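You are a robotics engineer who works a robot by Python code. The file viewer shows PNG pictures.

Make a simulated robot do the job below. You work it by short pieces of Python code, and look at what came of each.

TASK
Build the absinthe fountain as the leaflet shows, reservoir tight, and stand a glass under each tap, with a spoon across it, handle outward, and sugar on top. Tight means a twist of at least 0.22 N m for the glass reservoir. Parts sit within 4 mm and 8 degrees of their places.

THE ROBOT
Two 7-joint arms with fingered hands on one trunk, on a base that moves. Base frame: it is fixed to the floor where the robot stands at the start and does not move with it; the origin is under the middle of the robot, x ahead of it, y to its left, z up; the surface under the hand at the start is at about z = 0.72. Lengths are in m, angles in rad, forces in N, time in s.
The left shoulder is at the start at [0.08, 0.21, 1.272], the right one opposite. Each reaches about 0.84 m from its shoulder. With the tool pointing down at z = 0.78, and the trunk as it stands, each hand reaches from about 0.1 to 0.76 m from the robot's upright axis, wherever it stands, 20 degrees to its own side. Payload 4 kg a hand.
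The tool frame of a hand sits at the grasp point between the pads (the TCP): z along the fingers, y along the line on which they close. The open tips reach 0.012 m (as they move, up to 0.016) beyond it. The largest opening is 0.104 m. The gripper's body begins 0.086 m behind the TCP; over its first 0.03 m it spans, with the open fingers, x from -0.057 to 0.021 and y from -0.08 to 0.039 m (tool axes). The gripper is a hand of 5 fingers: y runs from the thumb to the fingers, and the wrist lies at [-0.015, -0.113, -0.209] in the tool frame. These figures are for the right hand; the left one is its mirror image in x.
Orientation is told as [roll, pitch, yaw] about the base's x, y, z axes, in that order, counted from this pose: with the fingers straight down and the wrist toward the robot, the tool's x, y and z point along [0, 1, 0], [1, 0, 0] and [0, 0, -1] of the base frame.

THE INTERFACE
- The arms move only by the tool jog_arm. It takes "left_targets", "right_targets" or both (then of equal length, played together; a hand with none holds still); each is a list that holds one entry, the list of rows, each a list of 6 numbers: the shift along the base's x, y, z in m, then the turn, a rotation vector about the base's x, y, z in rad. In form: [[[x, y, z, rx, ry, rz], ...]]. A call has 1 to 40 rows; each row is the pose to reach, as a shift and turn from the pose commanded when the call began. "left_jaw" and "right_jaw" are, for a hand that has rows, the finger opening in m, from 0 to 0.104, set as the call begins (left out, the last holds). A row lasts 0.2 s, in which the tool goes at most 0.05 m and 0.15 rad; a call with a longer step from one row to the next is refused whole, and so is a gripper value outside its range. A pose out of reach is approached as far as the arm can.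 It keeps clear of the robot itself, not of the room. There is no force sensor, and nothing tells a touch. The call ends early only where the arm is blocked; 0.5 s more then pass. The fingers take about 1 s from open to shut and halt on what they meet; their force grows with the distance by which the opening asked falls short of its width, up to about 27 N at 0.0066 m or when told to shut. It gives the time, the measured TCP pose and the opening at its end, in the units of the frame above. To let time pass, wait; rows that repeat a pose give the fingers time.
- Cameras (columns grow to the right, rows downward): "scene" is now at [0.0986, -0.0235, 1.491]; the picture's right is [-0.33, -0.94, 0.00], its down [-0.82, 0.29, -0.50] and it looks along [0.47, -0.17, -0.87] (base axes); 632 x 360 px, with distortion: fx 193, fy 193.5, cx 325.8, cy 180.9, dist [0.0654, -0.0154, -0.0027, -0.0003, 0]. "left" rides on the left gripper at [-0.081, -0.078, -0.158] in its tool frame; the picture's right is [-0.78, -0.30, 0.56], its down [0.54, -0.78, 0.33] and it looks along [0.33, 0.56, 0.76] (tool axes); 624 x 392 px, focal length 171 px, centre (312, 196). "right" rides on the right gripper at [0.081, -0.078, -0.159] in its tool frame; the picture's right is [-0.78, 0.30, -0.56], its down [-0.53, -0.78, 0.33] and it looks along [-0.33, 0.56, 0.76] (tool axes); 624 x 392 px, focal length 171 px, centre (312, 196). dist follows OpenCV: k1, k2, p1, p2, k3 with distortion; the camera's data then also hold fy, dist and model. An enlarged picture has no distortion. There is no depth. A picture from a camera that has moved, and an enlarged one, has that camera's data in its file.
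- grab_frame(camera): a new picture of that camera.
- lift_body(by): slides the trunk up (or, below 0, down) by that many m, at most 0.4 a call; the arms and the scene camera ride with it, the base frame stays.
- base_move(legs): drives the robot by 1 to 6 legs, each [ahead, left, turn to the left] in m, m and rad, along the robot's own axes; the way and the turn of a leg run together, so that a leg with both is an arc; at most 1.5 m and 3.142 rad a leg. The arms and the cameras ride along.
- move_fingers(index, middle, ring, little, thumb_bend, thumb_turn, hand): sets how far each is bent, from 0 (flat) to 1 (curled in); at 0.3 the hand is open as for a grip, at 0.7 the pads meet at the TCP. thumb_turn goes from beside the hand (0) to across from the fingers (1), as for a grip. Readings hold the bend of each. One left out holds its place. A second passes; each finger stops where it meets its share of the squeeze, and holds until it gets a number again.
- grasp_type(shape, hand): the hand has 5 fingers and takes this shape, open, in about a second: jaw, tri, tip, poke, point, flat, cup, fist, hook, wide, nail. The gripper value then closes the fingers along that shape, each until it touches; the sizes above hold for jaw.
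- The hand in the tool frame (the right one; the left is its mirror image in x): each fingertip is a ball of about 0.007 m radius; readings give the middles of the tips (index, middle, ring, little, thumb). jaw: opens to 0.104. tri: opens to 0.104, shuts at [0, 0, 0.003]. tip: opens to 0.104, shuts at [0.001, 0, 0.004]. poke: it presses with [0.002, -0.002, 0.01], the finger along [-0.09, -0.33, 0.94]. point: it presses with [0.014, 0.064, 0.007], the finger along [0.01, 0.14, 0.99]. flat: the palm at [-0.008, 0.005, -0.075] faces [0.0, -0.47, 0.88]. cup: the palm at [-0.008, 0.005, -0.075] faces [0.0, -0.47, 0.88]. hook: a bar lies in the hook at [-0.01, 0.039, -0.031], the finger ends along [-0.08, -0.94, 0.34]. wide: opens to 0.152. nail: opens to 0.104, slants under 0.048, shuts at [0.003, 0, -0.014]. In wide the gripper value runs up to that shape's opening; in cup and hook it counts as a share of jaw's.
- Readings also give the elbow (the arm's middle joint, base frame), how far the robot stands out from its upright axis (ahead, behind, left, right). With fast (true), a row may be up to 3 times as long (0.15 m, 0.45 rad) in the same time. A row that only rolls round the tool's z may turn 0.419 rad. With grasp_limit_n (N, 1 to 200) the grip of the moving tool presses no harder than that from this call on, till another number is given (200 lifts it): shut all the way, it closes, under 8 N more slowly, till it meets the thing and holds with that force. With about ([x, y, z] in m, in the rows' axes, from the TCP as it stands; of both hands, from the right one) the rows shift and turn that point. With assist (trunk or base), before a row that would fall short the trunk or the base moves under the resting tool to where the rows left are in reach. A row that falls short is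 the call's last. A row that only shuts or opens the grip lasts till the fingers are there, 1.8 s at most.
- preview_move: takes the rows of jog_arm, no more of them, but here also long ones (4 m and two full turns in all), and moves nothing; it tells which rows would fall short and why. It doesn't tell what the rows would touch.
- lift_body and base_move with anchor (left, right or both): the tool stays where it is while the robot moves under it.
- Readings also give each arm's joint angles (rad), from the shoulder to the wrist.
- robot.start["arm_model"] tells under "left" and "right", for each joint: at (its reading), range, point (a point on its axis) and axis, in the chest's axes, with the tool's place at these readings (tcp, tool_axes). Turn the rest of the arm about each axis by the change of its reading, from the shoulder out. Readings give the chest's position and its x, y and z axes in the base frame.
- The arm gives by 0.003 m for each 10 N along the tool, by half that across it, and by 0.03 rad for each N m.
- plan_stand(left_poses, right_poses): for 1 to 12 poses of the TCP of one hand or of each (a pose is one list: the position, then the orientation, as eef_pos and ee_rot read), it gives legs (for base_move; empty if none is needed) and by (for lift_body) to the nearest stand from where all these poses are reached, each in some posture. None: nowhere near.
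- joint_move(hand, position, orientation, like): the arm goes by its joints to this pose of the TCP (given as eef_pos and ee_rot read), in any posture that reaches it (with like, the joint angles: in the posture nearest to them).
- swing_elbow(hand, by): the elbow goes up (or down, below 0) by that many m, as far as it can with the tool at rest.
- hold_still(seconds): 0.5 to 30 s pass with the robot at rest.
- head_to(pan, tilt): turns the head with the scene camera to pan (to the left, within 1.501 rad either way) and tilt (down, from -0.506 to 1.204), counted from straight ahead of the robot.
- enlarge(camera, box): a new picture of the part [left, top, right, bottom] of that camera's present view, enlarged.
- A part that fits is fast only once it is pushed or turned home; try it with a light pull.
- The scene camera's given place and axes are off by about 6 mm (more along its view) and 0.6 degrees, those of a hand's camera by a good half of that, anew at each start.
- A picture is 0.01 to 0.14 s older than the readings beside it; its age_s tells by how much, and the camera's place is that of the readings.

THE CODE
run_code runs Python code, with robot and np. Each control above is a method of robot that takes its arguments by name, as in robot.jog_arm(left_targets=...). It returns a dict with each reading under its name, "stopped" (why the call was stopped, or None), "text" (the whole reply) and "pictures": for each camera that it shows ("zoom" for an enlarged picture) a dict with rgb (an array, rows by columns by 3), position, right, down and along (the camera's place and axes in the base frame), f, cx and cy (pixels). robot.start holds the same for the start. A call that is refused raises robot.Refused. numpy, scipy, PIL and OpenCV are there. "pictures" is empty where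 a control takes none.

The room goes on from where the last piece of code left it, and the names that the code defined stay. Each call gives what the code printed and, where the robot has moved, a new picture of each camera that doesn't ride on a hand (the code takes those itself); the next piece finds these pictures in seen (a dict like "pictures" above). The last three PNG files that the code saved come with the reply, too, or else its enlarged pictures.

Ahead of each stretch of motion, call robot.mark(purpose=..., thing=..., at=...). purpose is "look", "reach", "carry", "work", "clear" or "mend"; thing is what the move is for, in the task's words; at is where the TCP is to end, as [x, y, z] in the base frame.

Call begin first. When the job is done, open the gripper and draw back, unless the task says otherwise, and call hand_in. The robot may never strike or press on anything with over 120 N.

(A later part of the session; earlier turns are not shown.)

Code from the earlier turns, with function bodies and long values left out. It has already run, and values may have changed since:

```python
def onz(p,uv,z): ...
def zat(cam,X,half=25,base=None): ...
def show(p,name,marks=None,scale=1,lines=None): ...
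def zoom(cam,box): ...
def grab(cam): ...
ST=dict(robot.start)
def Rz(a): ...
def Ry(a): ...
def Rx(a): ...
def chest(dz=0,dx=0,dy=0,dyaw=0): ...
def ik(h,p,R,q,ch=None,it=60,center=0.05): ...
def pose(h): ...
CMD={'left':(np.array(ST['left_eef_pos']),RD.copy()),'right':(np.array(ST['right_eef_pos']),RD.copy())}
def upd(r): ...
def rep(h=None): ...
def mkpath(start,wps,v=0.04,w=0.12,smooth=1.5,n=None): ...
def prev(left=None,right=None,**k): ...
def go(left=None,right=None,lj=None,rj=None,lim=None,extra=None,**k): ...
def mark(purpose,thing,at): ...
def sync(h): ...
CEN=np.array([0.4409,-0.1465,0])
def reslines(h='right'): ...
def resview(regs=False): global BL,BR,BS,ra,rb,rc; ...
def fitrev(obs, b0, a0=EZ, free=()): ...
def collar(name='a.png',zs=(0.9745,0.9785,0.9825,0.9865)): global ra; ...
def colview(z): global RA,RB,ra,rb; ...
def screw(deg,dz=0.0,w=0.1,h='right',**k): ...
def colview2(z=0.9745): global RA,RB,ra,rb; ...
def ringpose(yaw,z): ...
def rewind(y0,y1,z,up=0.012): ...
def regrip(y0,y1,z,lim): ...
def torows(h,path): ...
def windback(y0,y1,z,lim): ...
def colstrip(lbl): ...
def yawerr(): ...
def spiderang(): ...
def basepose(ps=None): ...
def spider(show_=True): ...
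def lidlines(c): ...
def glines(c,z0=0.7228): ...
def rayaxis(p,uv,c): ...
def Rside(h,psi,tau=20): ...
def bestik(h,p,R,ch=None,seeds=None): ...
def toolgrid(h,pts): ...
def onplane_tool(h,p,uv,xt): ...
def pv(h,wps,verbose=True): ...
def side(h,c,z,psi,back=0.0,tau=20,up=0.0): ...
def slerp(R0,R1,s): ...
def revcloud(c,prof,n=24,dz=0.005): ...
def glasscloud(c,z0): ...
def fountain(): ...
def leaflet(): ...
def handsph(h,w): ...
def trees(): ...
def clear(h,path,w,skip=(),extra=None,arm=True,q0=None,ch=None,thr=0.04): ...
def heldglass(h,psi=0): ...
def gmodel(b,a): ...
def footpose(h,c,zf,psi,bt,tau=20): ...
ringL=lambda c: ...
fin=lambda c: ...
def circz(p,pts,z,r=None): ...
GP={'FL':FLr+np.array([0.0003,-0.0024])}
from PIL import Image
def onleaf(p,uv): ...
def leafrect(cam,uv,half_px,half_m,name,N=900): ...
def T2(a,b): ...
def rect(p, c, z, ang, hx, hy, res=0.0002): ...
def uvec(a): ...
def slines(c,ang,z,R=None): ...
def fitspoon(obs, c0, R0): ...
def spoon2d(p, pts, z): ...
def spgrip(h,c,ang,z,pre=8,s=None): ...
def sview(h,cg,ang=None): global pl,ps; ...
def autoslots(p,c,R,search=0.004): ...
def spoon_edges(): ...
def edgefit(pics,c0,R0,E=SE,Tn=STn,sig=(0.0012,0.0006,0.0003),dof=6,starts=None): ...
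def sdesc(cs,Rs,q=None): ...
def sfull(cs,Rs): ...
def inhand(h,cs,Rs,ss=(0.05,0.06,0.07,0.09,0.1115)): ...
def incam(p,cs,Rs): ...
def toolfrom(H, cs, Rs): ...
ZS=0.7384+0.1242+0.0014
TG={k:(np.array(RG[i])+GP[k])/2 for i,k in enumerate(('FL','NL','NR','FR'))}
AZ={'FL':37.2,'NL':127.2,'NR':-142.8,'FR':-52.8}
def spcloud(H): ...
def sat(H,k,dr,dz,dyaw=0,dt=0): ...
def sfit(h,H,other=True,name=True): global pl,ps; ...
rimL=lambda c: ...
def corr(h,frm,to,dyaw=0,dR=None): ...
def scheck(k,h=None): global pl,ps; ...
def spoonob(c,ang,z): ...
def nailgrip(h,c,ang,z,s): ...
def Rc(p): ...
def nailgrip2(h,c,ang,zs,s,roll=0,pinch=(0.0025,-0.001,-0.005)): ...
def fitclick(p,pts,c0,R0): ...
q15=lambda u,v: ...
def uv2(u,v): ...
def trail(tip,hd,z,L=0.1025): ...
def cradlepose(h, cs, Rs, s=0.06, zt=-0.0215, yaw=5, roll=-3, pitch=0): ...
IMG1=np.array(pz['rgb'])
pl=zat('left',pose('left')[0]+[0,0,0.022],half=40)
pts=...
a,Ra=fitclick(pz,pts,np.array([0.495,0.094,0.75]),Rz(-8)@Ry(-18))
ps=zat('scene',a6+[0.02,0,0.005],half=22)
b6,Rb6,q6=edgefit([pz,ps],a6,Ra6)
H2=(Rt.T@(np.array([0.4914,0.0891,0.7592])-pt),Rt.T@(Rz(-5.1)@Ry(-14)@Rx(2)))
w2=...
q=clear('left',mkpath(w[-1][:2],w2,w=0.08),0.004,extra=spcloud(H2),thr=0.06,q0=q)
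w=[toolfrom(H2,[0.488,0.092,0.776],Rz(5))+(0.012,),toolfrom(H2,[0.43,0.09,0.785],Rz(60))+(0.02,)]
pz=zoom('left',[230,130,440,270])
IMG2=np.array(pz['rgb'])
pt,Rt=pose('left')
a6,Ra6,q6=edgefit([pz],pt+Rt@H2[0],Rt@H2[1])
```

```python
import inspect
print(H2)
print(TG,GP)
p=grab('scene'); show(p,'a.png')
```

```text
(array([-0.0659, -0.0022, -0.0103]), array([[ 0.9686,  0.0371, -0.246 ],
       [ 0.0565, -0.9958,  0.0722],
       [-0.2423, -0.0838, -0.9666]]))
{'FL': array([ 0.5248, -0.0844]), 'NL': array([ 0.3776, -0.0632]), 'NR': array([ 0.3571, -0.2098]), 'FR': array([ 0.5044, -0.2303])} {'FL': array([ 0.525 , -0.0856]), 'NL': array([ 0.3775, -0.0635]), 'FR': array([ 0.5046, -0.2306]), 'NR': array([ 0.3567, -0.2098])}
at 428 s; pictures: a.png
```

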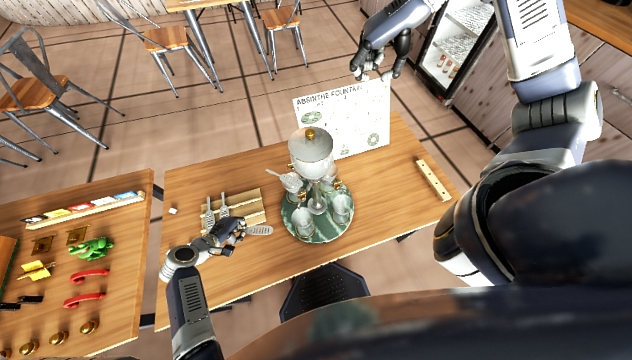

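```python
w2=[toolfrom(H2,[0.385,0.06,0.85],Rz(95)),sat(H2,'NL',0.07,0.026,-10,-0.02),sat(H2,'NL',0.02,0.022),sat(H2,'NL',0,0.016),sat(H2,'NL',0,0.0)]
for p_,R_ in w2: print(np.round(p_,3),np.round(R_[:,2],2),np.round(R_[:,1],2))
print({k:v for k,v in ST.items() if k not in ('text',)})
```

```text
[0.38  0.121 0.824] [ 0.1  -0.23 -0.97] [0.99 0.14 0.07]
[0.324 0.06  0.864] [ 0.19 -0.18 -0.97] [0.86 0.51 0.07]
[0.329 0.002 0.86 ] [ 0.21 -0.14 -0.97] [0.76 0.65 0.07]
[ 0.341 -0.014  0.854] [ 0.21 -0.14 -0.97] [0.76 0.65 0.07]
[ 0.341 -0.014  0.838] [ 0.21 -0.14 -0.97] [0.76 0.65 0.07]
{'stopped': None, 't': 428.0, 'left_eef_pos': [0.4625, 0.1423, 0.7575], 'left_ee_rot': [-0.252, -0.069, -0.465], 'left_width': 0.0, 'left_shape': 'nail', 'left_bend': [0.76, 0.98, 1.0, 1.0, 0.5, 1.0], 'left_fingertips': [[-0.0043, 0.0036, -0.0146], [0.0075, -0.0043, -0.0548], [0.0248, -0.0063, -0.0623], [0.0371, -0.0076, -0.0682], [-0.0025, -0.0062, -0.0148]], 'left_joint angles': [-0.323, -0.218, 0.592, 1.585, 0.815, -1.0, -0.791], 'left_elbow': [0.0803, 0.2198, 0.9773], 'right_eef_pos': [0.4528, -0.3098, 1.2216], 'right_ee_rot': [0.001, 0.0, 1.138], 'right_width': 0.0215, 'right_shape': 'nail', 'right_bend': [0.71, 0.93, 0.95, 0.96, 0.5, 1.0], 'right_fingertips': [[0.0017, 0.0192, -0.0128], [-0.0096, -0.0039, -0.047], [-0.0256, -0.0069, -0.0553], [-0.0354, -0.0076, -0.0607], [0.0019, -0.0197, -0.0146]], 'right_joint angles': [1.03, 1.508, -0.862, 1.531, 1.93, -1.78, -0.621], 'right_elbow': [0.2039, -0.5023, 1.2354], 'trunk travel left (down, up)': [-0.645, 0.195], 'robot x, y, heading': [0.0496, -0.0037, -0.133], 'stands out': [0.506, 0.27, 0.364, 0.545], 'chest position': [0.0522, -0.004, 1.2686], 'chest axes': [[0.9905, -0.1375, -0.0019], [0.1375, 0.9905, 0.0006], [0.0018, -0.0009, 1.0]],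 'head pan, tilt': [-0.339, 1.049], 'pictures': {'scene': {'position': array([ 0.0986, -0.0235,  1.491 ]), 'right': array([-0.3319, -0.9433,  0.0005]), 'down': array([-0.8188,  0.2879, -0.4968]), 'along': array([ 0.4685, -0.1653, -0.8679]), 'f': 193.0, 'cx': 325.8, 'cy': 180.9, 'fy': 193.5, 'dist': array([ 0.0654, -0.0154, -0.0027, -0.0003,  0.    ]), 'model': 'radial', 'age_s': 0.038, 'rgb': array([[[155, 133, 107],
        [169, 147, 120],
        [127, 103,  74],
        ...,
        [128,  86,  51],
        [129,  88,  53],
        [127,  88,  53]],

       [[171, 137, 104],
        [176, 146, 115],
        [135, 108,  79],
        ...,
        [125,  83,  48],
        [129,  88,  53],
        [130,  90,  55]],

       [[178, 134,  95],
        [176, 137, 102],
        [180, 147, 116],
        ...,
        [130,  87,  50],
        [123,  81,  44],
        [122,  81,  45]],

       ...,

       [[117,  96,  70],
        [116,  96,  70],
        [114,  94,  69],
        ...,
        [ 56,  64,  75],
        [ 56,  63,  74],
        [ 56,  62,  73]],

       [[112,  94,  69],
        [112,  93,  69],
        [114,  95,  71],
        ...,
        [ 57,  65,  76],
        [ 57,  64,  76],
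        [ 57,  63,  75]],

       [[108,  90,  68],
        [108,  90,  67],
        [108,  90,  67],
        ...,
        [ 58,  65,  78],
        [ 59,  66,  79],
        [ 60,  66,  78]]], shape=(360, 632, 3), dtype=uint8)}, 'right': {'position': array([ 0.2753, -0.1588,  1.1929]), 'right': array([ 0.2972, -0.7762,  0.5559]), 'down': array([-0.7764, -0.5354, -0.3327]), 'along': array([ 0.5558, -0.3327, -0.7618]), 'f': 170.9, 'cx': 312.0, 'cy': 196.0, 'age_s': 0.037, 'rgb': array([[[149, 100,  57],
        [150, 102,  58],
        [153, 106,  61],
        ...,
        [128, 132, 125],
        [126, 131, 123],
        [125, 130, 123]],

       [[146,  97,  53],
        [148, 100,  55],
        [151, 103,  58],
        ...,
        [129, 133, 126],
        [128, 133, 126],
        [127, 132, 124]],

       [[143,  94,  51],
        [144,  96,  52],
        [147,  99,  55],
        ...,
        [130, 134, 128],
        [130, 134, 127],
        [129, 134, 126]],

       ...,

       [[  2,   1,   1],
        [  3,   2,   2],
        [  3,   2,   2],
        ...,
        [ 52,  51,  47],
        [ 53,  52,  47],
        [ 52,  52,  46]],

       [[  3,   2,   2],
        [  2,   1,   2],
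        [  5,   4,   4],
        ...,
        [ 52,  51,  46],
        [ 52,  51,  47],
        [ 52,  51,  46]],

       [[  3,   3,   2],
        [  3,   1,   2],
        [  3,   1,   2],
        ...,
        [ 51,  51,  46],
        [ 52,  51,  47],
        [ 53,  51,  48]]], shape=(392, 624, 3), dtype=uint8)}, 'left': {'position': array([0.4546, 0.0393, 1.1696]), 'right': array([-0.2962, -0.7753, -0.5578]), 'down': array([-0.7768,  0.5354, -0.3317]), 'along': array([ 0.5558,  0.335 , -0.7609]), 'f': 170.9, 'cx': 312.0, 'cy': 196.0, 'age_s': 0.037, 'rgb': array([[[153, 152, 144],
        [155, 154, 146],
        [154, 154, 144],
        ...,
        [172, 171, 156],
        [149, 147, 135],
        [195, 193, 184]],

       [[153, 153, 144],
        [155, 153, 145],
        [153, 151, 143],
        ...,
        [170, 169, 157],
        [212, 211, 201],
        [240, 240, 233]],

       [[152, 152, 142],
        [154, 152, 143],
        [153, 150, 141],
        ...,
        [230, 229, 219],
        [245, 245, 237],
        [247, 247, 240]],

       ...,

       [[ 54,  50,  42],
        [ 53,  50,  42],
        [ 53,  50,  42],
        ...,
        [128,  81,  46],
        [128,  81,  47],
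        [128,  81,  47]],

       [[ 55,  51,  43],
        [ 54,  51,  43],
        [ 54,  51,  43],
        ...,
        [127,  80,  45],
        [126,  80,  45],
        [127,  80,  47]],

       [[ 57,  52,  45],
        [ 55,  51,  44],
        [ 56,  52,  44],
        ...,
        [126,  79,  44],
        [126,  80,  46],
        [125,  79,  45]]], shape=(392, 624, 3), dtype=uint8)}}, 'arm_model': {'left': {'at': [-0.11083, 0.54576, -0.13718, 1.77029, -0.07994, -1.68197, 0.2166], 'range': [[-1.8675, 1.8675], [-1.15192, 2.16421], [-2.56563, 2.56563], [0.03491, 2.56563], [-2.86234, 2.86234], [-2.00713, 2.00713], [-3.00197, 3.00197]], 'point': [[0.0772, 0.2103, 0.0702], [0.0774, 0.2103, 0.0002], [0.124, 0.2051, -0.0766], [0.2162, 0.1976, -0.2662], [0.2706, 0.1792, -0.1867], [0.4147, 0.1356, -0.0491], [0.457, 0.1356, -0.1048]], 'axis': [[-0.0021, 0.0002, 1.0], [-0.1105, -0.9939, 0.0], [-0.5176, 0.0576, 0.8537], [-0.2256, -0.9716, -0.0712], [-0.7064, 0.2135, -0.6748], [-0.1713, -0.9767, -0.1296], [-0.6041, 0.0002, 0.7969]], 'slides': [False, False, False, False, False, False, False], 'tcp': [0.5287, 0.1206, -0.258], 'tool_axes': [[0.0001, 1.0, -0.0002], [1.0, -0.0001, 0.0029], [0.0029, -0.0002, -1.0]]}, 'right': {'at': [-0.0459, 0.18867, 0.3454, 2.44782, 0.13718, -2.00189, -0.2159], 'range': [[-1.8675, 1.8675], [-1.15192, 2.16421], [-2.56563, 2.56563], [0.03491, 2.56563], [-2.86234, 2.86234], [-2.00713, 2.00713], [-3.00197, 3.00197]], 'point': [[0.0772, -0.2097, 0.0703], [0.0774, -0.2097, 0.0003], [0.0944, -0.2089, -0.0881], [0.1154, -0.2013, -0.2978], [0.1422, -0.2156, -0.2046], [0.2349, -0.2555, -0.0273], [0.2772, -0.2555, -0.0831]], 'axis': [[0.0021, -0.0002, -1.0], [0.0459, -0.9989, 0.0003], [0.1893, 0.0084, -0.9819], [-0.2889, -0.9552, -0.0638], [0.4546, -0.1956, 0.869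], [-0.1709, -0.9766, -0.1304], [0.6043, 0.0006, -0.7968]], 'slides': [False, False, False, False, False, False, False], 'tcp': [0.349, -0.2403, -0.2362], 'tool_axes': [[0.0002, 1.0, 0.0009], [1.0, -0.0002, 0.0031], [0.0031, 0.0009, -1.0]]}}, "left joints allow a turn about the tool's z of": [2.618, -2.793], "right joints allow a turn about the tool's z of": [1.222, -0.698]}
at 428 s; pictures: none, as the robot has not moved
```

```python
def trystand(h,start,wps,dx,dy,dz=0,dyaw=0,q0=None):
    ch=chest(dz,dx,dy,dyaw); q=np.array(ST[h+'_joint angles']) if q0 is None else q0
    # follow the anchor
    for f in np.linspace(0,1,6): q,e,m,J=ik(h,*start,q,chest(dz*f,dx*f,dy*f,dyaw*f),it=40)
    print('stand',dx,dy,dz,'start e %.4f m %.2f'%(e,m),'elbow',np.round(J[3],2),end=' | ')
    em=0;mm=9
    for p_,R_ in mkpath(start,wps):
        q,e,m,J=ik(h,p_,R_,q,ch,it=40); em=max(em,e); mm=min(mm,m)
    print('path e %.4f m %.2f'%(em,mm),'q',np.round(q,2),'elbow',np.round(J[3],2),'wrist',np.round(J[5],2))
    return q
for dx,dy in [(0,0),(-0.1,0),(-0.15,0),(-0.2,0),(-0.15,-0.05),(-0.2,-0.05),(-0.15,-0.12),(-0.1,-0.15)]:
    trystand('left',CMD['left'],w2,dx,dy)
```

```text
stand 0 0 0 start e 0.0000 m 0.93 elbow [0.08 0.22 0.98] | path e 0.0000 m 0.33 q [ 0.42 -0.59 -1.13  1.8  -1.26 -1.3   1.71] elbow [-0.01  0.16  1.02] wrist [ 0.2  -0.05  1.03]
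stand -0.1 0 0 start e 0.0000 m 0.88 elbow [0.09 0.17 0.97] | path e 0.0000 m 0.39 q [-0.11  0.02 -0.8   1.69 -0.73 -1.6   1.77] elbow [0.05 0.21 0.97] wrist [ 0.2  -0.05  1.03]
stand -0.15 0 0 start e 0.0000 m 0.90 elbow [0.1  0.16 0.98] | path e 0.0000 m 0.48 q [-0.67  0.11 -0.09  1.59 -0.72 -1.5   1.66] elbow [0.02 0.19 0.97] wrist [ 0.2  -0.05  1.03]
stand -0.2 0 0 start e 0.0000 m 0.81 elbow [0.1  0.16 1.01] | path e 0.0000 m 0.60 q [-0.85  0.23  0.26  1.47 -0.75 -1.38  1.54] elbow [-0.02  0.15  0.97] wrist [ 0.2  -0.05  1.03]
stand -0.15 -0.05 0 start e 0.0000 m 0.81 elbow [0.11 0.12 0.99] | path e 0.0000 m 0.58 q [-0.29 -0.01 -0.35  1.72 -0.7  -1.41  1.56] elbow [-0.01  0.16  0.97] wrist [ 0.2  -0.05  1.03]
stand -0.2 -0.05 0 start e 0.0000 m 0.74 elbow [0.11 0.13 1.01] | path e 0.0000 m 0.65 q [-0.65  0.11  0.14  1.59 -0.68 -1.34  1.47] elbow [-0.03  0.13  0.97] wrist [ 0.2  -0.05  1.03]
stand -0.15 -0.12 0 start e 0.0000 m 0.73 elbow [0.14 0.08 1.  ] | path e 0.0000 m 0.53 q [ 0.09 -0.18 -0.43  1.84 -0.68 -1.21  1.33] elbow [-0.06  0.09  0.98] wrist [ 0.2  -0.05  1.03]
stand -0.1 -0.15 0 start e 0.0000 m 0.62 elbow [0.16 0.05 0.99] | path e 0.0000 m 0.42 q [ 0.39 -0.48 -0.52  1.99 -0.74 -0.98  1.16] elbow [-0.09  0.02  1.01] wrist [ 0.2  -0.05  1.03]
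at 428 s; pictures: none, as the robot has not moved
```

```python
mark('look','floor behind and left of the base',CMD['left'][0])
r=upd(robot.head_to(pan=1.5,tilt=1.0))
p=grab('scene'); 
def foot(x,y,hd,pts=((0.3,0.3),(0.3,-0.3),(-0.27,-0.3),(-0.27,0.3),(0.3,0.3))):
    P=[np.array([x,y,0])+Rz(np.degrees(hd))@np.array([a,b,0]) for a,b in pts]
    return [[P[i]+(P[i+1]-P[i])*s for s in np.linspace(0,1,8)] for i in range(len(P)-1)]
show(p,'a.png',scale=2,marks=[np.array([x,y,0]) for x in (-0.6,-0.4,-0.2,0,0.2,0.4) for y in (0,0.2,0.4,0.6,0.8)])
```

```text
at 430 s; pictures: scene, a.png
```

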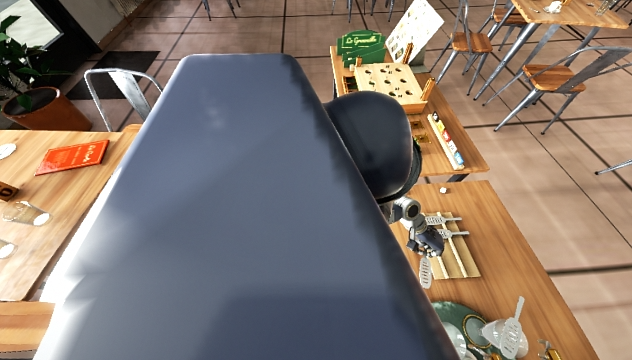

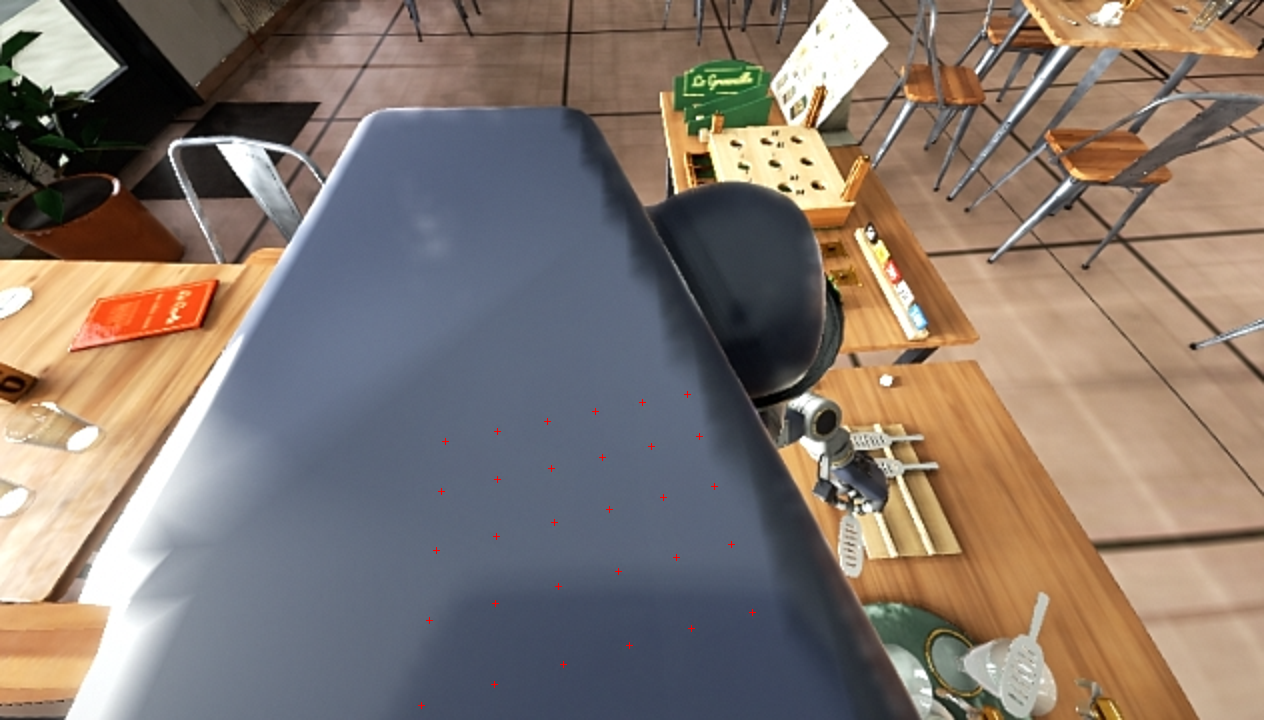

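```python
pback=p
for uv in [(245,263),(230,330),(205,390),(130,490),(65,600),(0,600),(0,260),(60,425)]:
    print(uv,np.round(onz(p,(uv[0]/2,uv[1]/2),0.74),3))
print('chair',[np.round(onz(p,(u/2,v/2),z),3) for u,v,z in [(0,605,0.45),(105,605,0.45),(0,710,0.45),(70,710,0.45),(265,255,0.45),(320,175,0.8),(0,605,0.85),(105,605,0.85)]])
z1=zoom('scene',[0,150,180,360]); show(z1,'b.png')
```

```text
(245, 263) [-0.779  1.05   0.74 ]
(230, 330) [-0.745  0.822  0.74 ]
(205, 390) [-0.742  0.661  0.74 ]
(130, 490) [-0.794  0.462  0.74 ]
(65, 600) [-0.816  0.29   0.74 ]
(0, 600) [-0.923  0.31   0.74 ]
(0, 260) [-1.383  1.183  0.74 ]
(60, 425) [-0.984  0.633  0.74 ]
chair [array([-1.309,  0.392,  0.45 ]), array([-1.075,  0.347,  0.45 ]), array([-1.212,  0.181,  0.45 ]), array([-1.061,  0.159,  0.45 ]), array([-1.06,  1.46,  0.45]), array([-0.615,  1.313,  0.8  ]), array([-0.771,  0.267,  0.85 ]), array([-0.626,  0.24 ,  0.85 ])]
at 430 s; pictures: b.png
```

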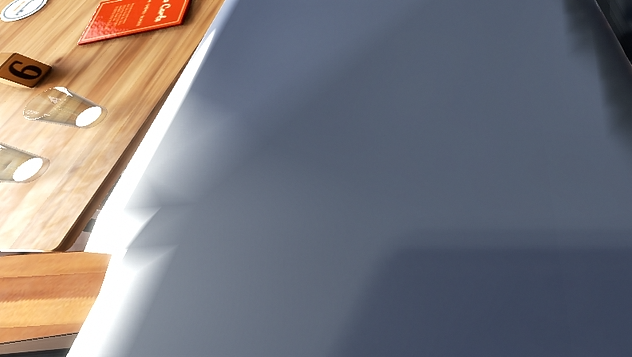

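```python
mark('carry','spoon to the near-left glass',sat(H2,'NL',0,0.007)[0])
r=upd(robot.head_to(pan=0.1,tilt=1.0))
r=upd(robot.base_move(legs=[[-0.18,-0.03,0]],anchor='left')); print(r['text'][:300])
print(ST['robot x, y, heading'],ST['left_eef_pos'],ST['left_elbow'],ST['right_eef_pos'],CMD['left'][0])
sync('right')
z=zoom('left',[230,130,440,270]); show(z,'b.png')
```

```text
t: 436.9
left_eef_pos: [0.4579, 0.1409, 0.7582]
left_ee_rot: [-0.252, -0.069, -0.471]
left_width: 0.0
left_shape: nail
left_bend: [0.76, 0.98, 1.0, 1.0, 0.5, 1.0]
left_fingertips: [[-0.0043, 0.0036, -0.0146], [0.0075, -0.0043, -0.0548], [0.0248, -0.0063, -0.0623], [0.0371, -0.0076, -0.0682], [-0.002
[-0.1399, -0.0079, -0.143] [0.4579, 0.1409, 0.7582] [0.0963, 0.1529, 0.9978] [0.2622, -0.3147, 1.2226] [0.4613 0.1429 0.759 ]
at 437 s; pictures: scene, b.png
```

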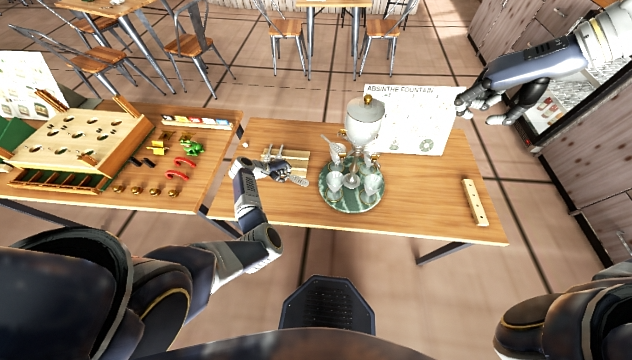

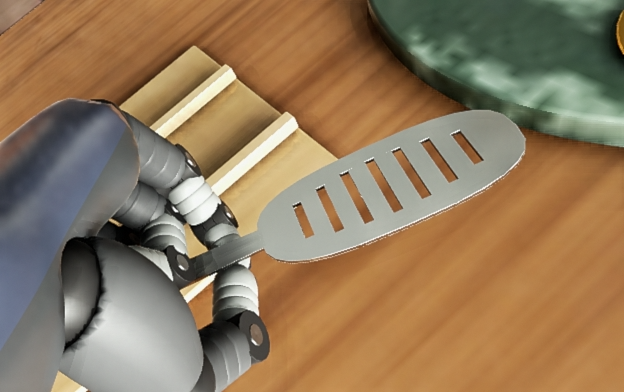

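```python
sync('left')
ps=zat('scene',np.array([*CEN[:2],0.82]),half=45)
show(ps,'c.png',scale=2,lines=sum([rimL(GP[k]) for k in GP],[]))
a_,Ra_=scheck('FL')
(a,Ra),(c_,Rc_)=sfit('left',H2)
```

```text
spoon [ 0.5258 -0.0842  0.864 ] yaw 37.7 handle-up 0.0 roll 0.0 score 0.74
to glass [0.8 1.4] to ring [ 1.1 -1. ]
hand spoon [0.4279 0.0859 0.7828] yaw 62.0 handle-up 0.1 roll 0.4 score 0.81
scenespoon [0.4253 0.0873 0.7871] yaw 62.5 handle-up 1.0 roll 0.4 score 0.89
both spoon [0.4264 0.0872 0.7858] yaw 63.0 handle-up 1.9 roll 1.8 score 0.78
0.050:[-19.0, -1.7, -24.8]; 0.060:[-9.4, -1.7, -27.6]; 0.070:[0.2, -1.7, -30.4]; 0.090:[19.4, -1.6, -36.0]; 0.112:[40.0, -1.6, -42.0]
0.050:[-18.3, 0.7, -20.1]; 0.060:[-8.6, 0.9, -22.6]; 0.070:[1.1, 1.0, -25.1]; 0.090:[20.5, 1.4, -30.1]; 0.112:[41.3, 1.8, -35.5]
at 437 s; pictures: c.png, a.png, b.png
```

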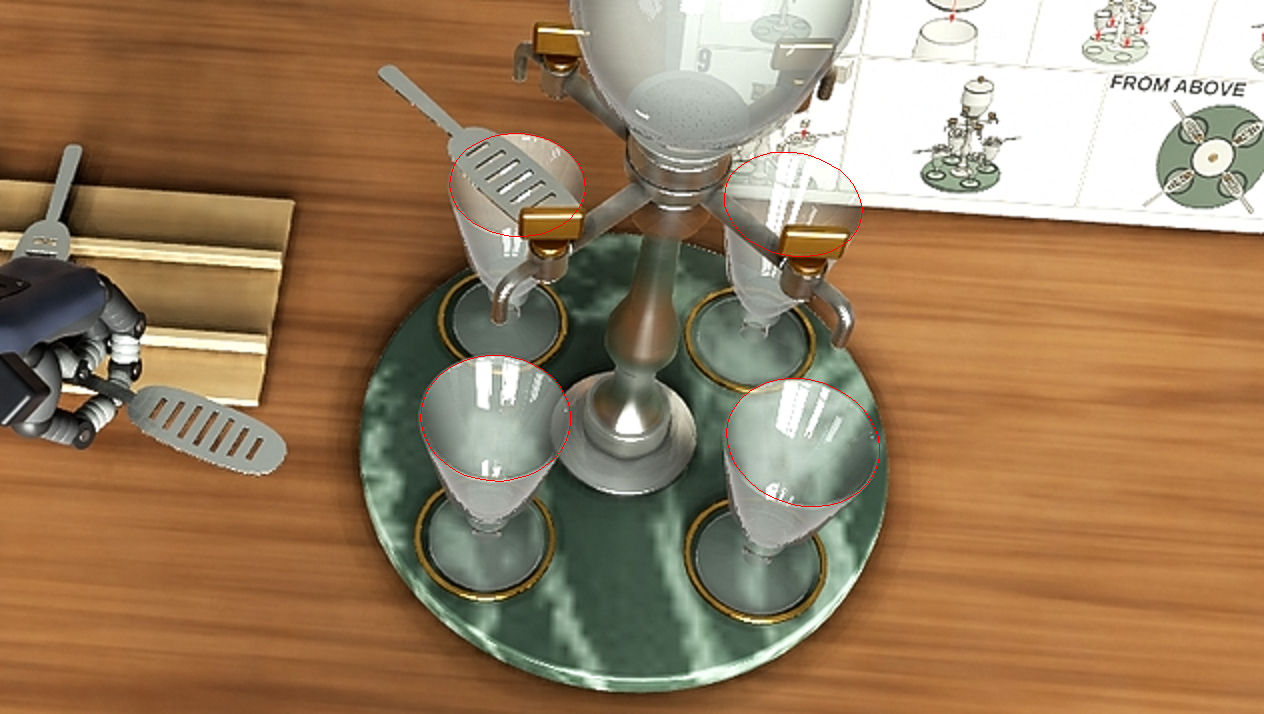

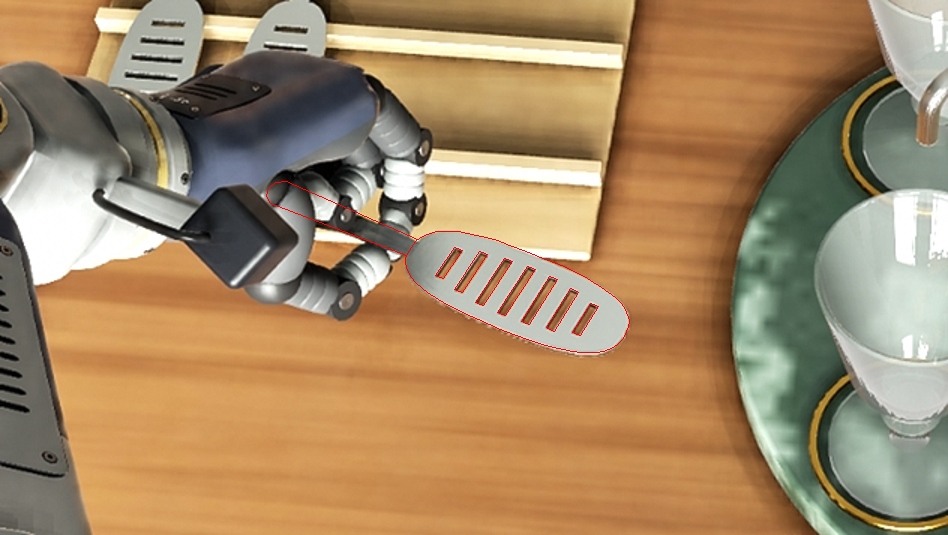

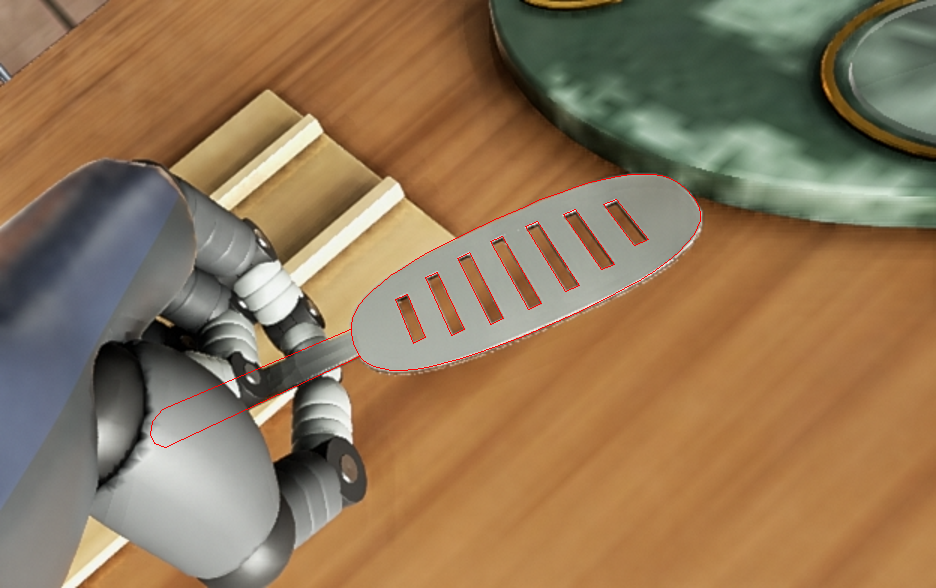

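```python
pt,Rt=pose('left'); H2=(Rt.T@(a-pt),Rt.T@Ra); print(np.round(H2[0],4))
w2=[toolfrom(H2,[0.395,0.07,0.862],Rz(90)),sat(H2,'NL',0.07,0.028,-10,-0.015),sat(H2,'NL',0.02,0.022),sat(H2,'NL',0,0.010)]
pl_=prev(left=w2,v=0.025,w=0.10)
q_=clear('left',pl_['left'],0.002,extra=spcloud(H2),thr=0.06)
```

```text
[-0.0668 -0.0001 -0.0082]
15 rows: every row is in reach
left fingertips at the last pose, as now bent (base frame): [[0.342, -0.012, 0.865], [0.32, -0.001, 0.901], [0.307, 0.012, 0.904], [0.298, 0.021, 0.906], [0.332, -0.017, 0.865]]
left 15 rows: {'fountain': (40, 'held', 14), 'gC': (11, 'held', 14), 'table': (28, 'tip', 0)}
at 437 s; pictures: scene
```

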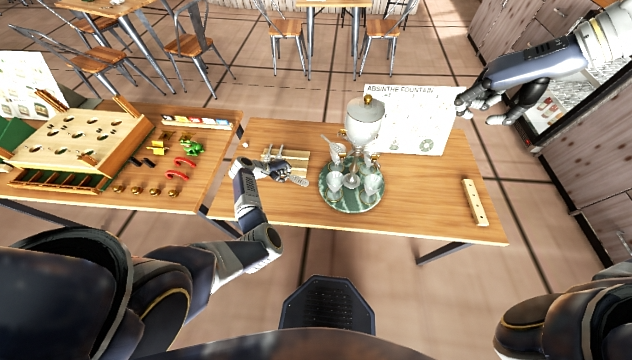

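```python
mark('carry','spoon to the near-left glass',w2[-1][0])
r=go(left=w2,v=0.025,w=0.10)
print(ST['left_eef_pos'],np.round(CMD['left'][0],4),ST['left_elbow'])
(a,Ra),(c_,Rc_)=sfit('left',H2)
show(ps,'a.png',scale=1.5,lines=slines(c_,0,c_[2],Rc_)+rimL(GP['NL']))
show(pl,'b.png',scale=1.5,lines=slines(a,0,a[2],Ra)+rimL(GP['NL']))
```

```text
[0.3383, -0.0138, 0.8488] [ 0.3404 -0.0128  0.8493] [-0.0157, 0.1638, 0.9706]
hand spoon [ 0.3764 -0.062   0.8709] yaw 130.2 handle-up 3.0 roll 0.2 score 0.62
scenespoon [ 0.3724 -0.0591  0.8796] yaw 130.1 handle-up 3.5 roll 3.3 score 0.67
both spoon [ 0.378  -0.0611  0.8687] yaw 130.1 handle-up 1.9 roll -0.1 score 0.53
0.050:[-16.5, 1.9, -17.2]; 0.060:[-6.9, 1.6, -20.0]; 0.070:[2.7, 1.3, -22.8]; 0.090:[21.8, 0.7, -28.5]; 0.112:[42.5, -0.0, -34.5]
0.050:[-17.1, 0.2, -20.5]; 0.060:[-7.6, -0.1, -23.4]; 0.070:[1.9, -0.4, -26.4]; 0.090:[21.0, -1.0, -32.4]; 0.112:[41.5, -1.7, -38.8]
at 440 s; pictures: scene, a.png, b.png
```

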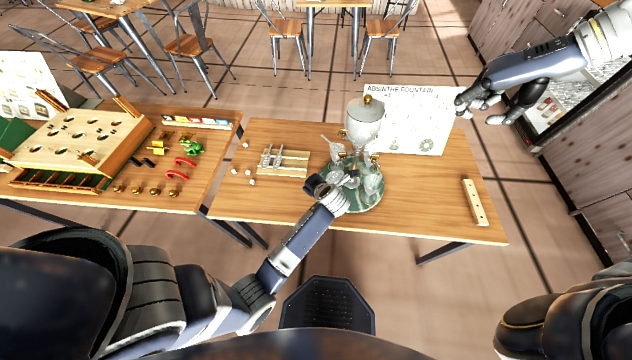

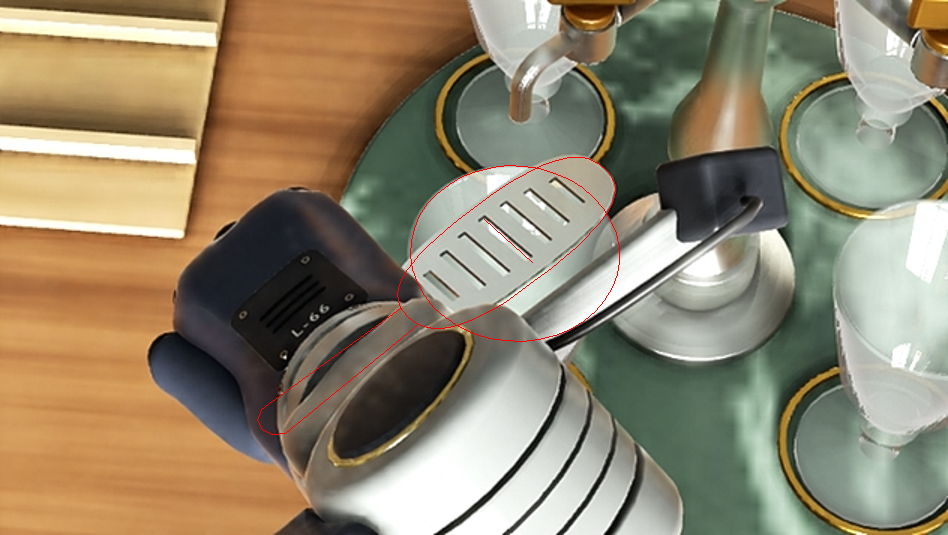

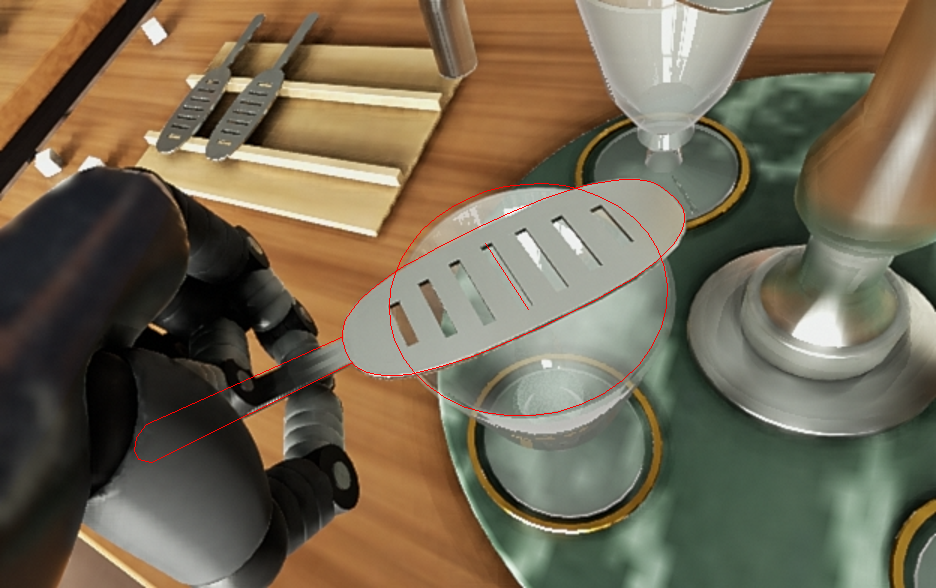

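```python
show(pl,'b.png',scale=1.5)
```

```text
at 440 s; pictures: b.png
```

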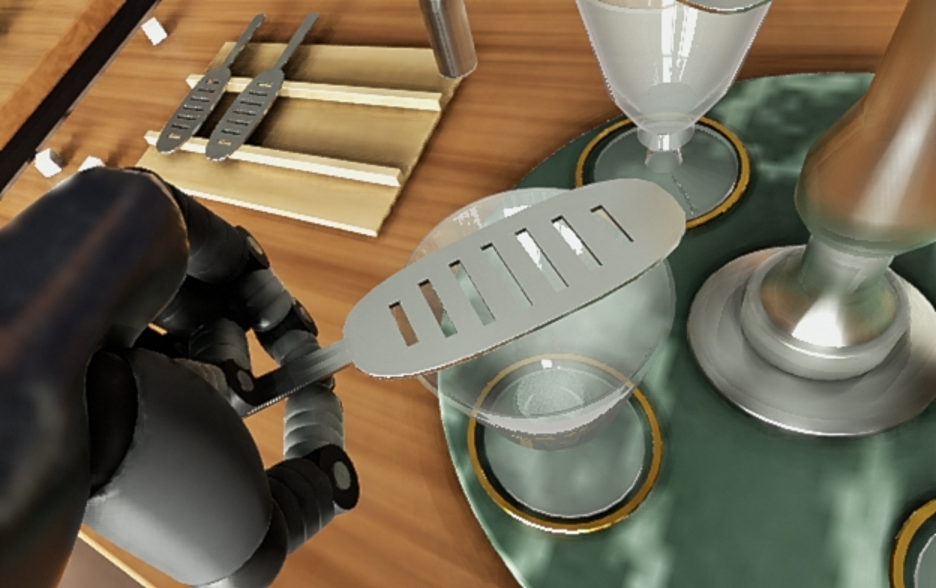

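```python
th_=np.linspace(0,2*np.pi,120,endpoint=False)
RIME=np.column_stack([0.0363*np.cos(th_),0.0363*np.sin(th_),0*th_]); RIMT=np.column_stack([-np.sin(th_),np.cos(th_),0*th_])
def relfit(h,k,H,flat=False,scene=True):
    global ps,pl
    pt,Rt=pose(h); c0=pt+Rt@H[0]; R0=Rt@H[1]
    if flat: c0=np.array([*TG[k],ZS]); R0=Rz(AZ[k])
    pl=zat(h,c0+R0@np.array([0.012,0,0]),half=80); ps=zat('scene',c0+R0@np.array([0.01,0,0]),half=20)
    g0=np.array([*GP[k],0.8626])
    g,_,qg=edgefit([pl],g0,np.eye(3),E=RIME,Tn=RIMT,dof=3,sig=(0.001,0.0005,0.0003),starts=[(0,0,0),(2,0,0),(-2,0,0),(0,2,0),(0,-2,0)])
    print('rim in hand cam off by',np.round((g-g0)*1000,1),'q %.2f'%qg)
    pl=dict(pl); pl['position']=np.array(pl['position'])-(g-g0)
    a,Ra,qa=edgefit([pl],c0,R0,dof=3 if flat else 6,starts=None if not flat else [(0,0,0),(3,0,0),(-3,0,0),(0,3,0),(0,-3,0)]); print('hand ',end=''); sdesc(a,Ra,qa)
    c_,Rc_=a,Ra
    if scene:
        b,Rb,qb=edgefit([ps],a,Ra,dof=3); print('scene(3)',end=''); sdesc(b,Rb,qb)
        if not flat:
            c_,Rc_,qc=edgefit([ps,pl],a,Ra); print('both ',end=''); sdesc(c_,Rc_,qc)
        show(ps,'a.png',scale=1.5,lines=slines(c_,0,c_[2],Rc_)+rimL(GP[k]))
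    show(pl,'b.png',scale=1.5,lines=slines(a,0,a[2],Ra)+rimL(GP[k]))
    print('to target mm',np.round((c_[:2]-TG[k])*1000,1),'z',round((c_[2]-ZS)*1000,1)); inhand(h,a+(g-g0),Ra)
    return c_,Rc_
c_,Rc_=relfit('left','NL',H2)
```

```text
rim in hand cam off by [-0.2 -1.8  0. ] q 0.41
hand spoon [ 0.3767 -0.0602  0.8709] yaw 130.2 handle-up 3.0 roll 0.2 score 0.62
scene(3)spoon [ 0.378  -0.0596  0.8709] yaw 130.0 handle-up 3.0 roll 0.2 score 0.63
both spoon [ 0.377  -0.0601  0.871 ] yaw 130.2 handle-up 2.8 roll 1.8 score 0.58
to target mm [-0.7  3.1] z 7.0
0.050:[-17.1, 0.2, -20.4]; 0.060:[-7.6, -0.1, -23.4]; 0.070:[1.9, -0.4, -26.4]; 0.090:[21.0, -1.0, -32.4]; 0.112:[41.5, -1.7, -38.8]
at 440 s; pictures: a.png, b.png
```

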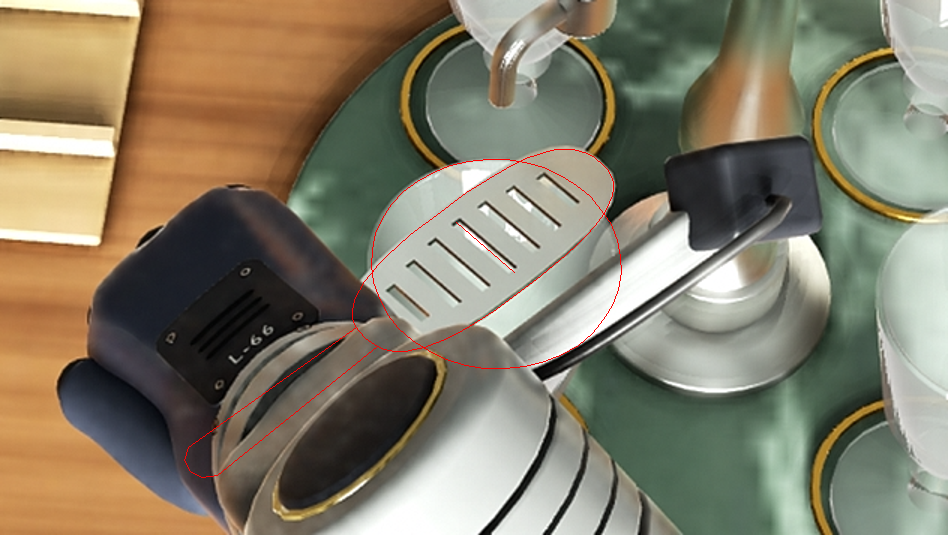

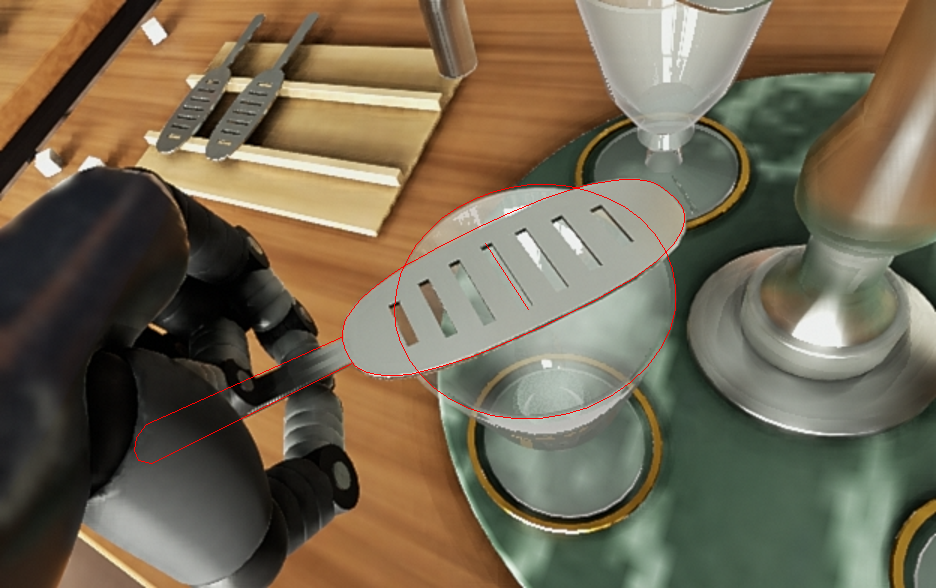

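```python
cur=np.array([0.377,-0.0605,0.871]); Rcur=Rz(130.1)@Ry(-3.0)
print((Rcur@np.array([1,0,0]))[2])
Rgoal=Rz(127.2)@Ry(-1.0)
t1=corr('left',cur,[*TG['NL'],ZS+0.0012],dR=Rgoal@Rcur.T)
mark('carry','spoon onto the near-left glass',t1[0])
r=go(left=[t1],v=0.006,w=0.05)
H2=(pose('left')[1].T@(np.array([*TG['NL'],ZS+0.001])-pose('left')[0]),pose('left')[1].T@Rgoal)
c_,Rc_=relfit('left','NL',H2)
```

```text
0.052335956242943835
rim in hand cam off by [ 0.7 -2.2  0. ] q 0.48
hand spoon [ 0.3765 -0.0633  0.8673] yaw 127.8 handle-up 1.0 roll 0.6 score 0.61
scene(3)spoon [ 0.3774 -0.0627  0.8673] yaw 127.2 handle-up 1.0 roll 0.6 score 0.68
both spoon [ 0.3774 -0.063   0.8665] yaw 127.1 handle-up 0.3 roll 0.1 score 0.61
to target mm [-0.2  0.2] z 2.5
0.050:[-18.9, -0.4, -21.0]; 0.060:[-9.4, -0.8, -24.0]; 0.070:[0.1, -1.2, -27.1]; 0.090:[19.2, -2.0, -33.2]; 0.112:[39.6, -2.8, -39.7]
at 441 s; pictures: scene, a.png, b.png
```

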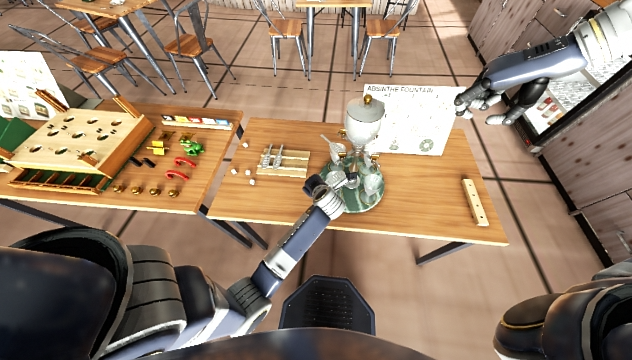

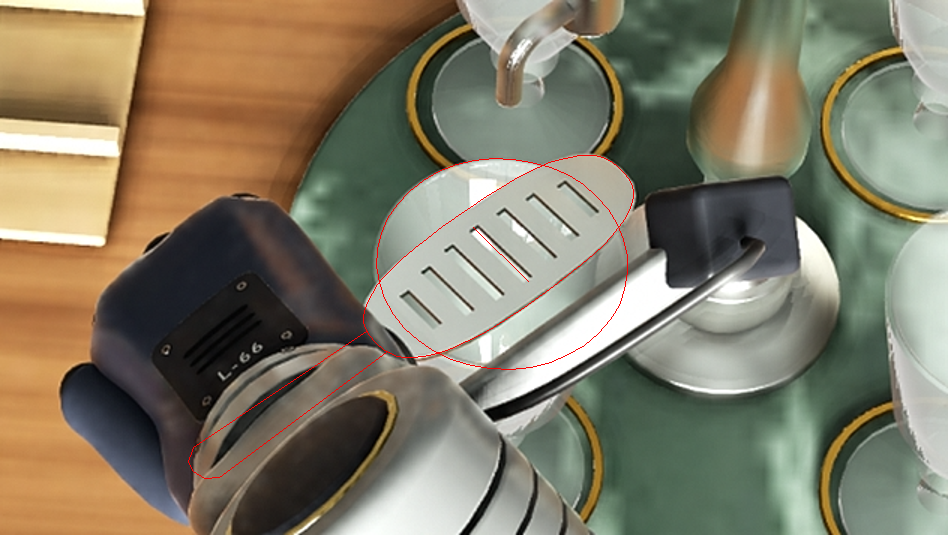

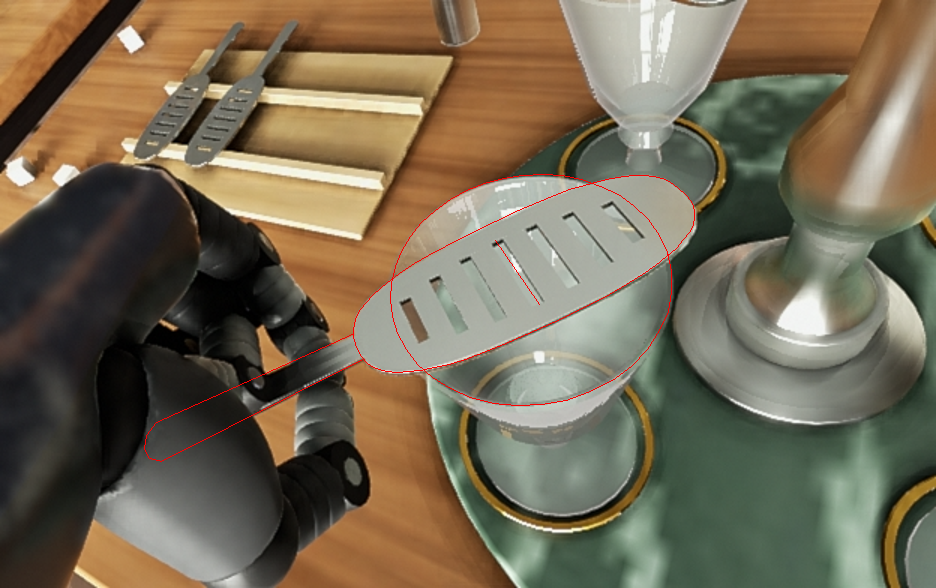

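```python
def tipback(h,c,Rs,deg,dz,s=0.064):
    piv=c+Rs@np.array([s,0,-0.001]); dR=Rs@Ry(-deg)@Rs.T
    return corr(h,piv,piv+np.array([0,0,dz]),dR=dR)
cc=np.array([*c_[:2],0.8668]); Rs_=Rz(AZ['NL'])
wps=[tipback('left',cc,Rs_,2,-0.002),tipback('left',cc,Rs_,7,-0.003),tipback('left',cc,Rs_,14,-0.003)]
pl_=prev(left=wps,v=0.004,w=0.06); q_=clear('left',pl_['left'],0.022,thr=0.06)
```

```text
6 rows: every row is in reach
left fingertips at the last pose, as now bent (base frame): [[0.344, -0.011, 0.853], [0.327, -0.006, 0.893], [0.315, 0.007, 0.899], [0.307, 0.017, 0.905], [0.334, -0.015, 0.854]]
left 6 rows: {'fountain': (48, 'palm', 5), 'gC': (13, 'tip', 0)}
at 441 s; pictures: scene
```

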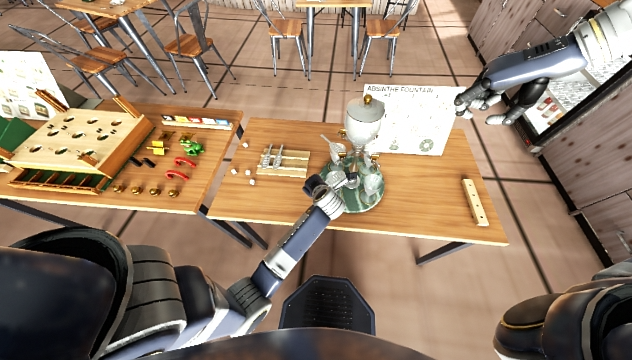

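```python
mark('carry','spoon onto the near-left glass',wps[-1][0])
r=go(left=wps,v=0.004,w=0.06)
c_,Rc_=relfit('left','NL',H2,flat=True)
a6,Ra6,q6=edgefit([ps,pl],c_,Rc_); sdesc(a6,Ra6,q6)
```

```text
rim in hand cam off by [-0.1  0.8  0. ] q 0.51
hand spoon [ 0.3778 -0.0628  0.864 ] yaw 126.7 handle-up 0.0 roll 0.0 score 0.53
scene(3)spoon [ 0.3807 -0.0607  0.864 ] yaw 121.8 handle-up 0.0 roll 0.0 score 0.31
to target mm [0.2 0.4] z 0.0
0.050:[-16.6, 2.1, -24.7]; 0.060:[-6.6, 1.8, -25.2]; 0.070:[3.4, 1.4, -25.6]; 0.090:[23.3, 0.7, -26.6]; 0.112:[44.8, -0.0, -27.6]
spoon [ 0.3777 -0.0628  0.8645] yaw 126.7 handle-up -0.4 roll -3.0 score 0.48
at 443 s; pictures: scene, a.png, b.png
```

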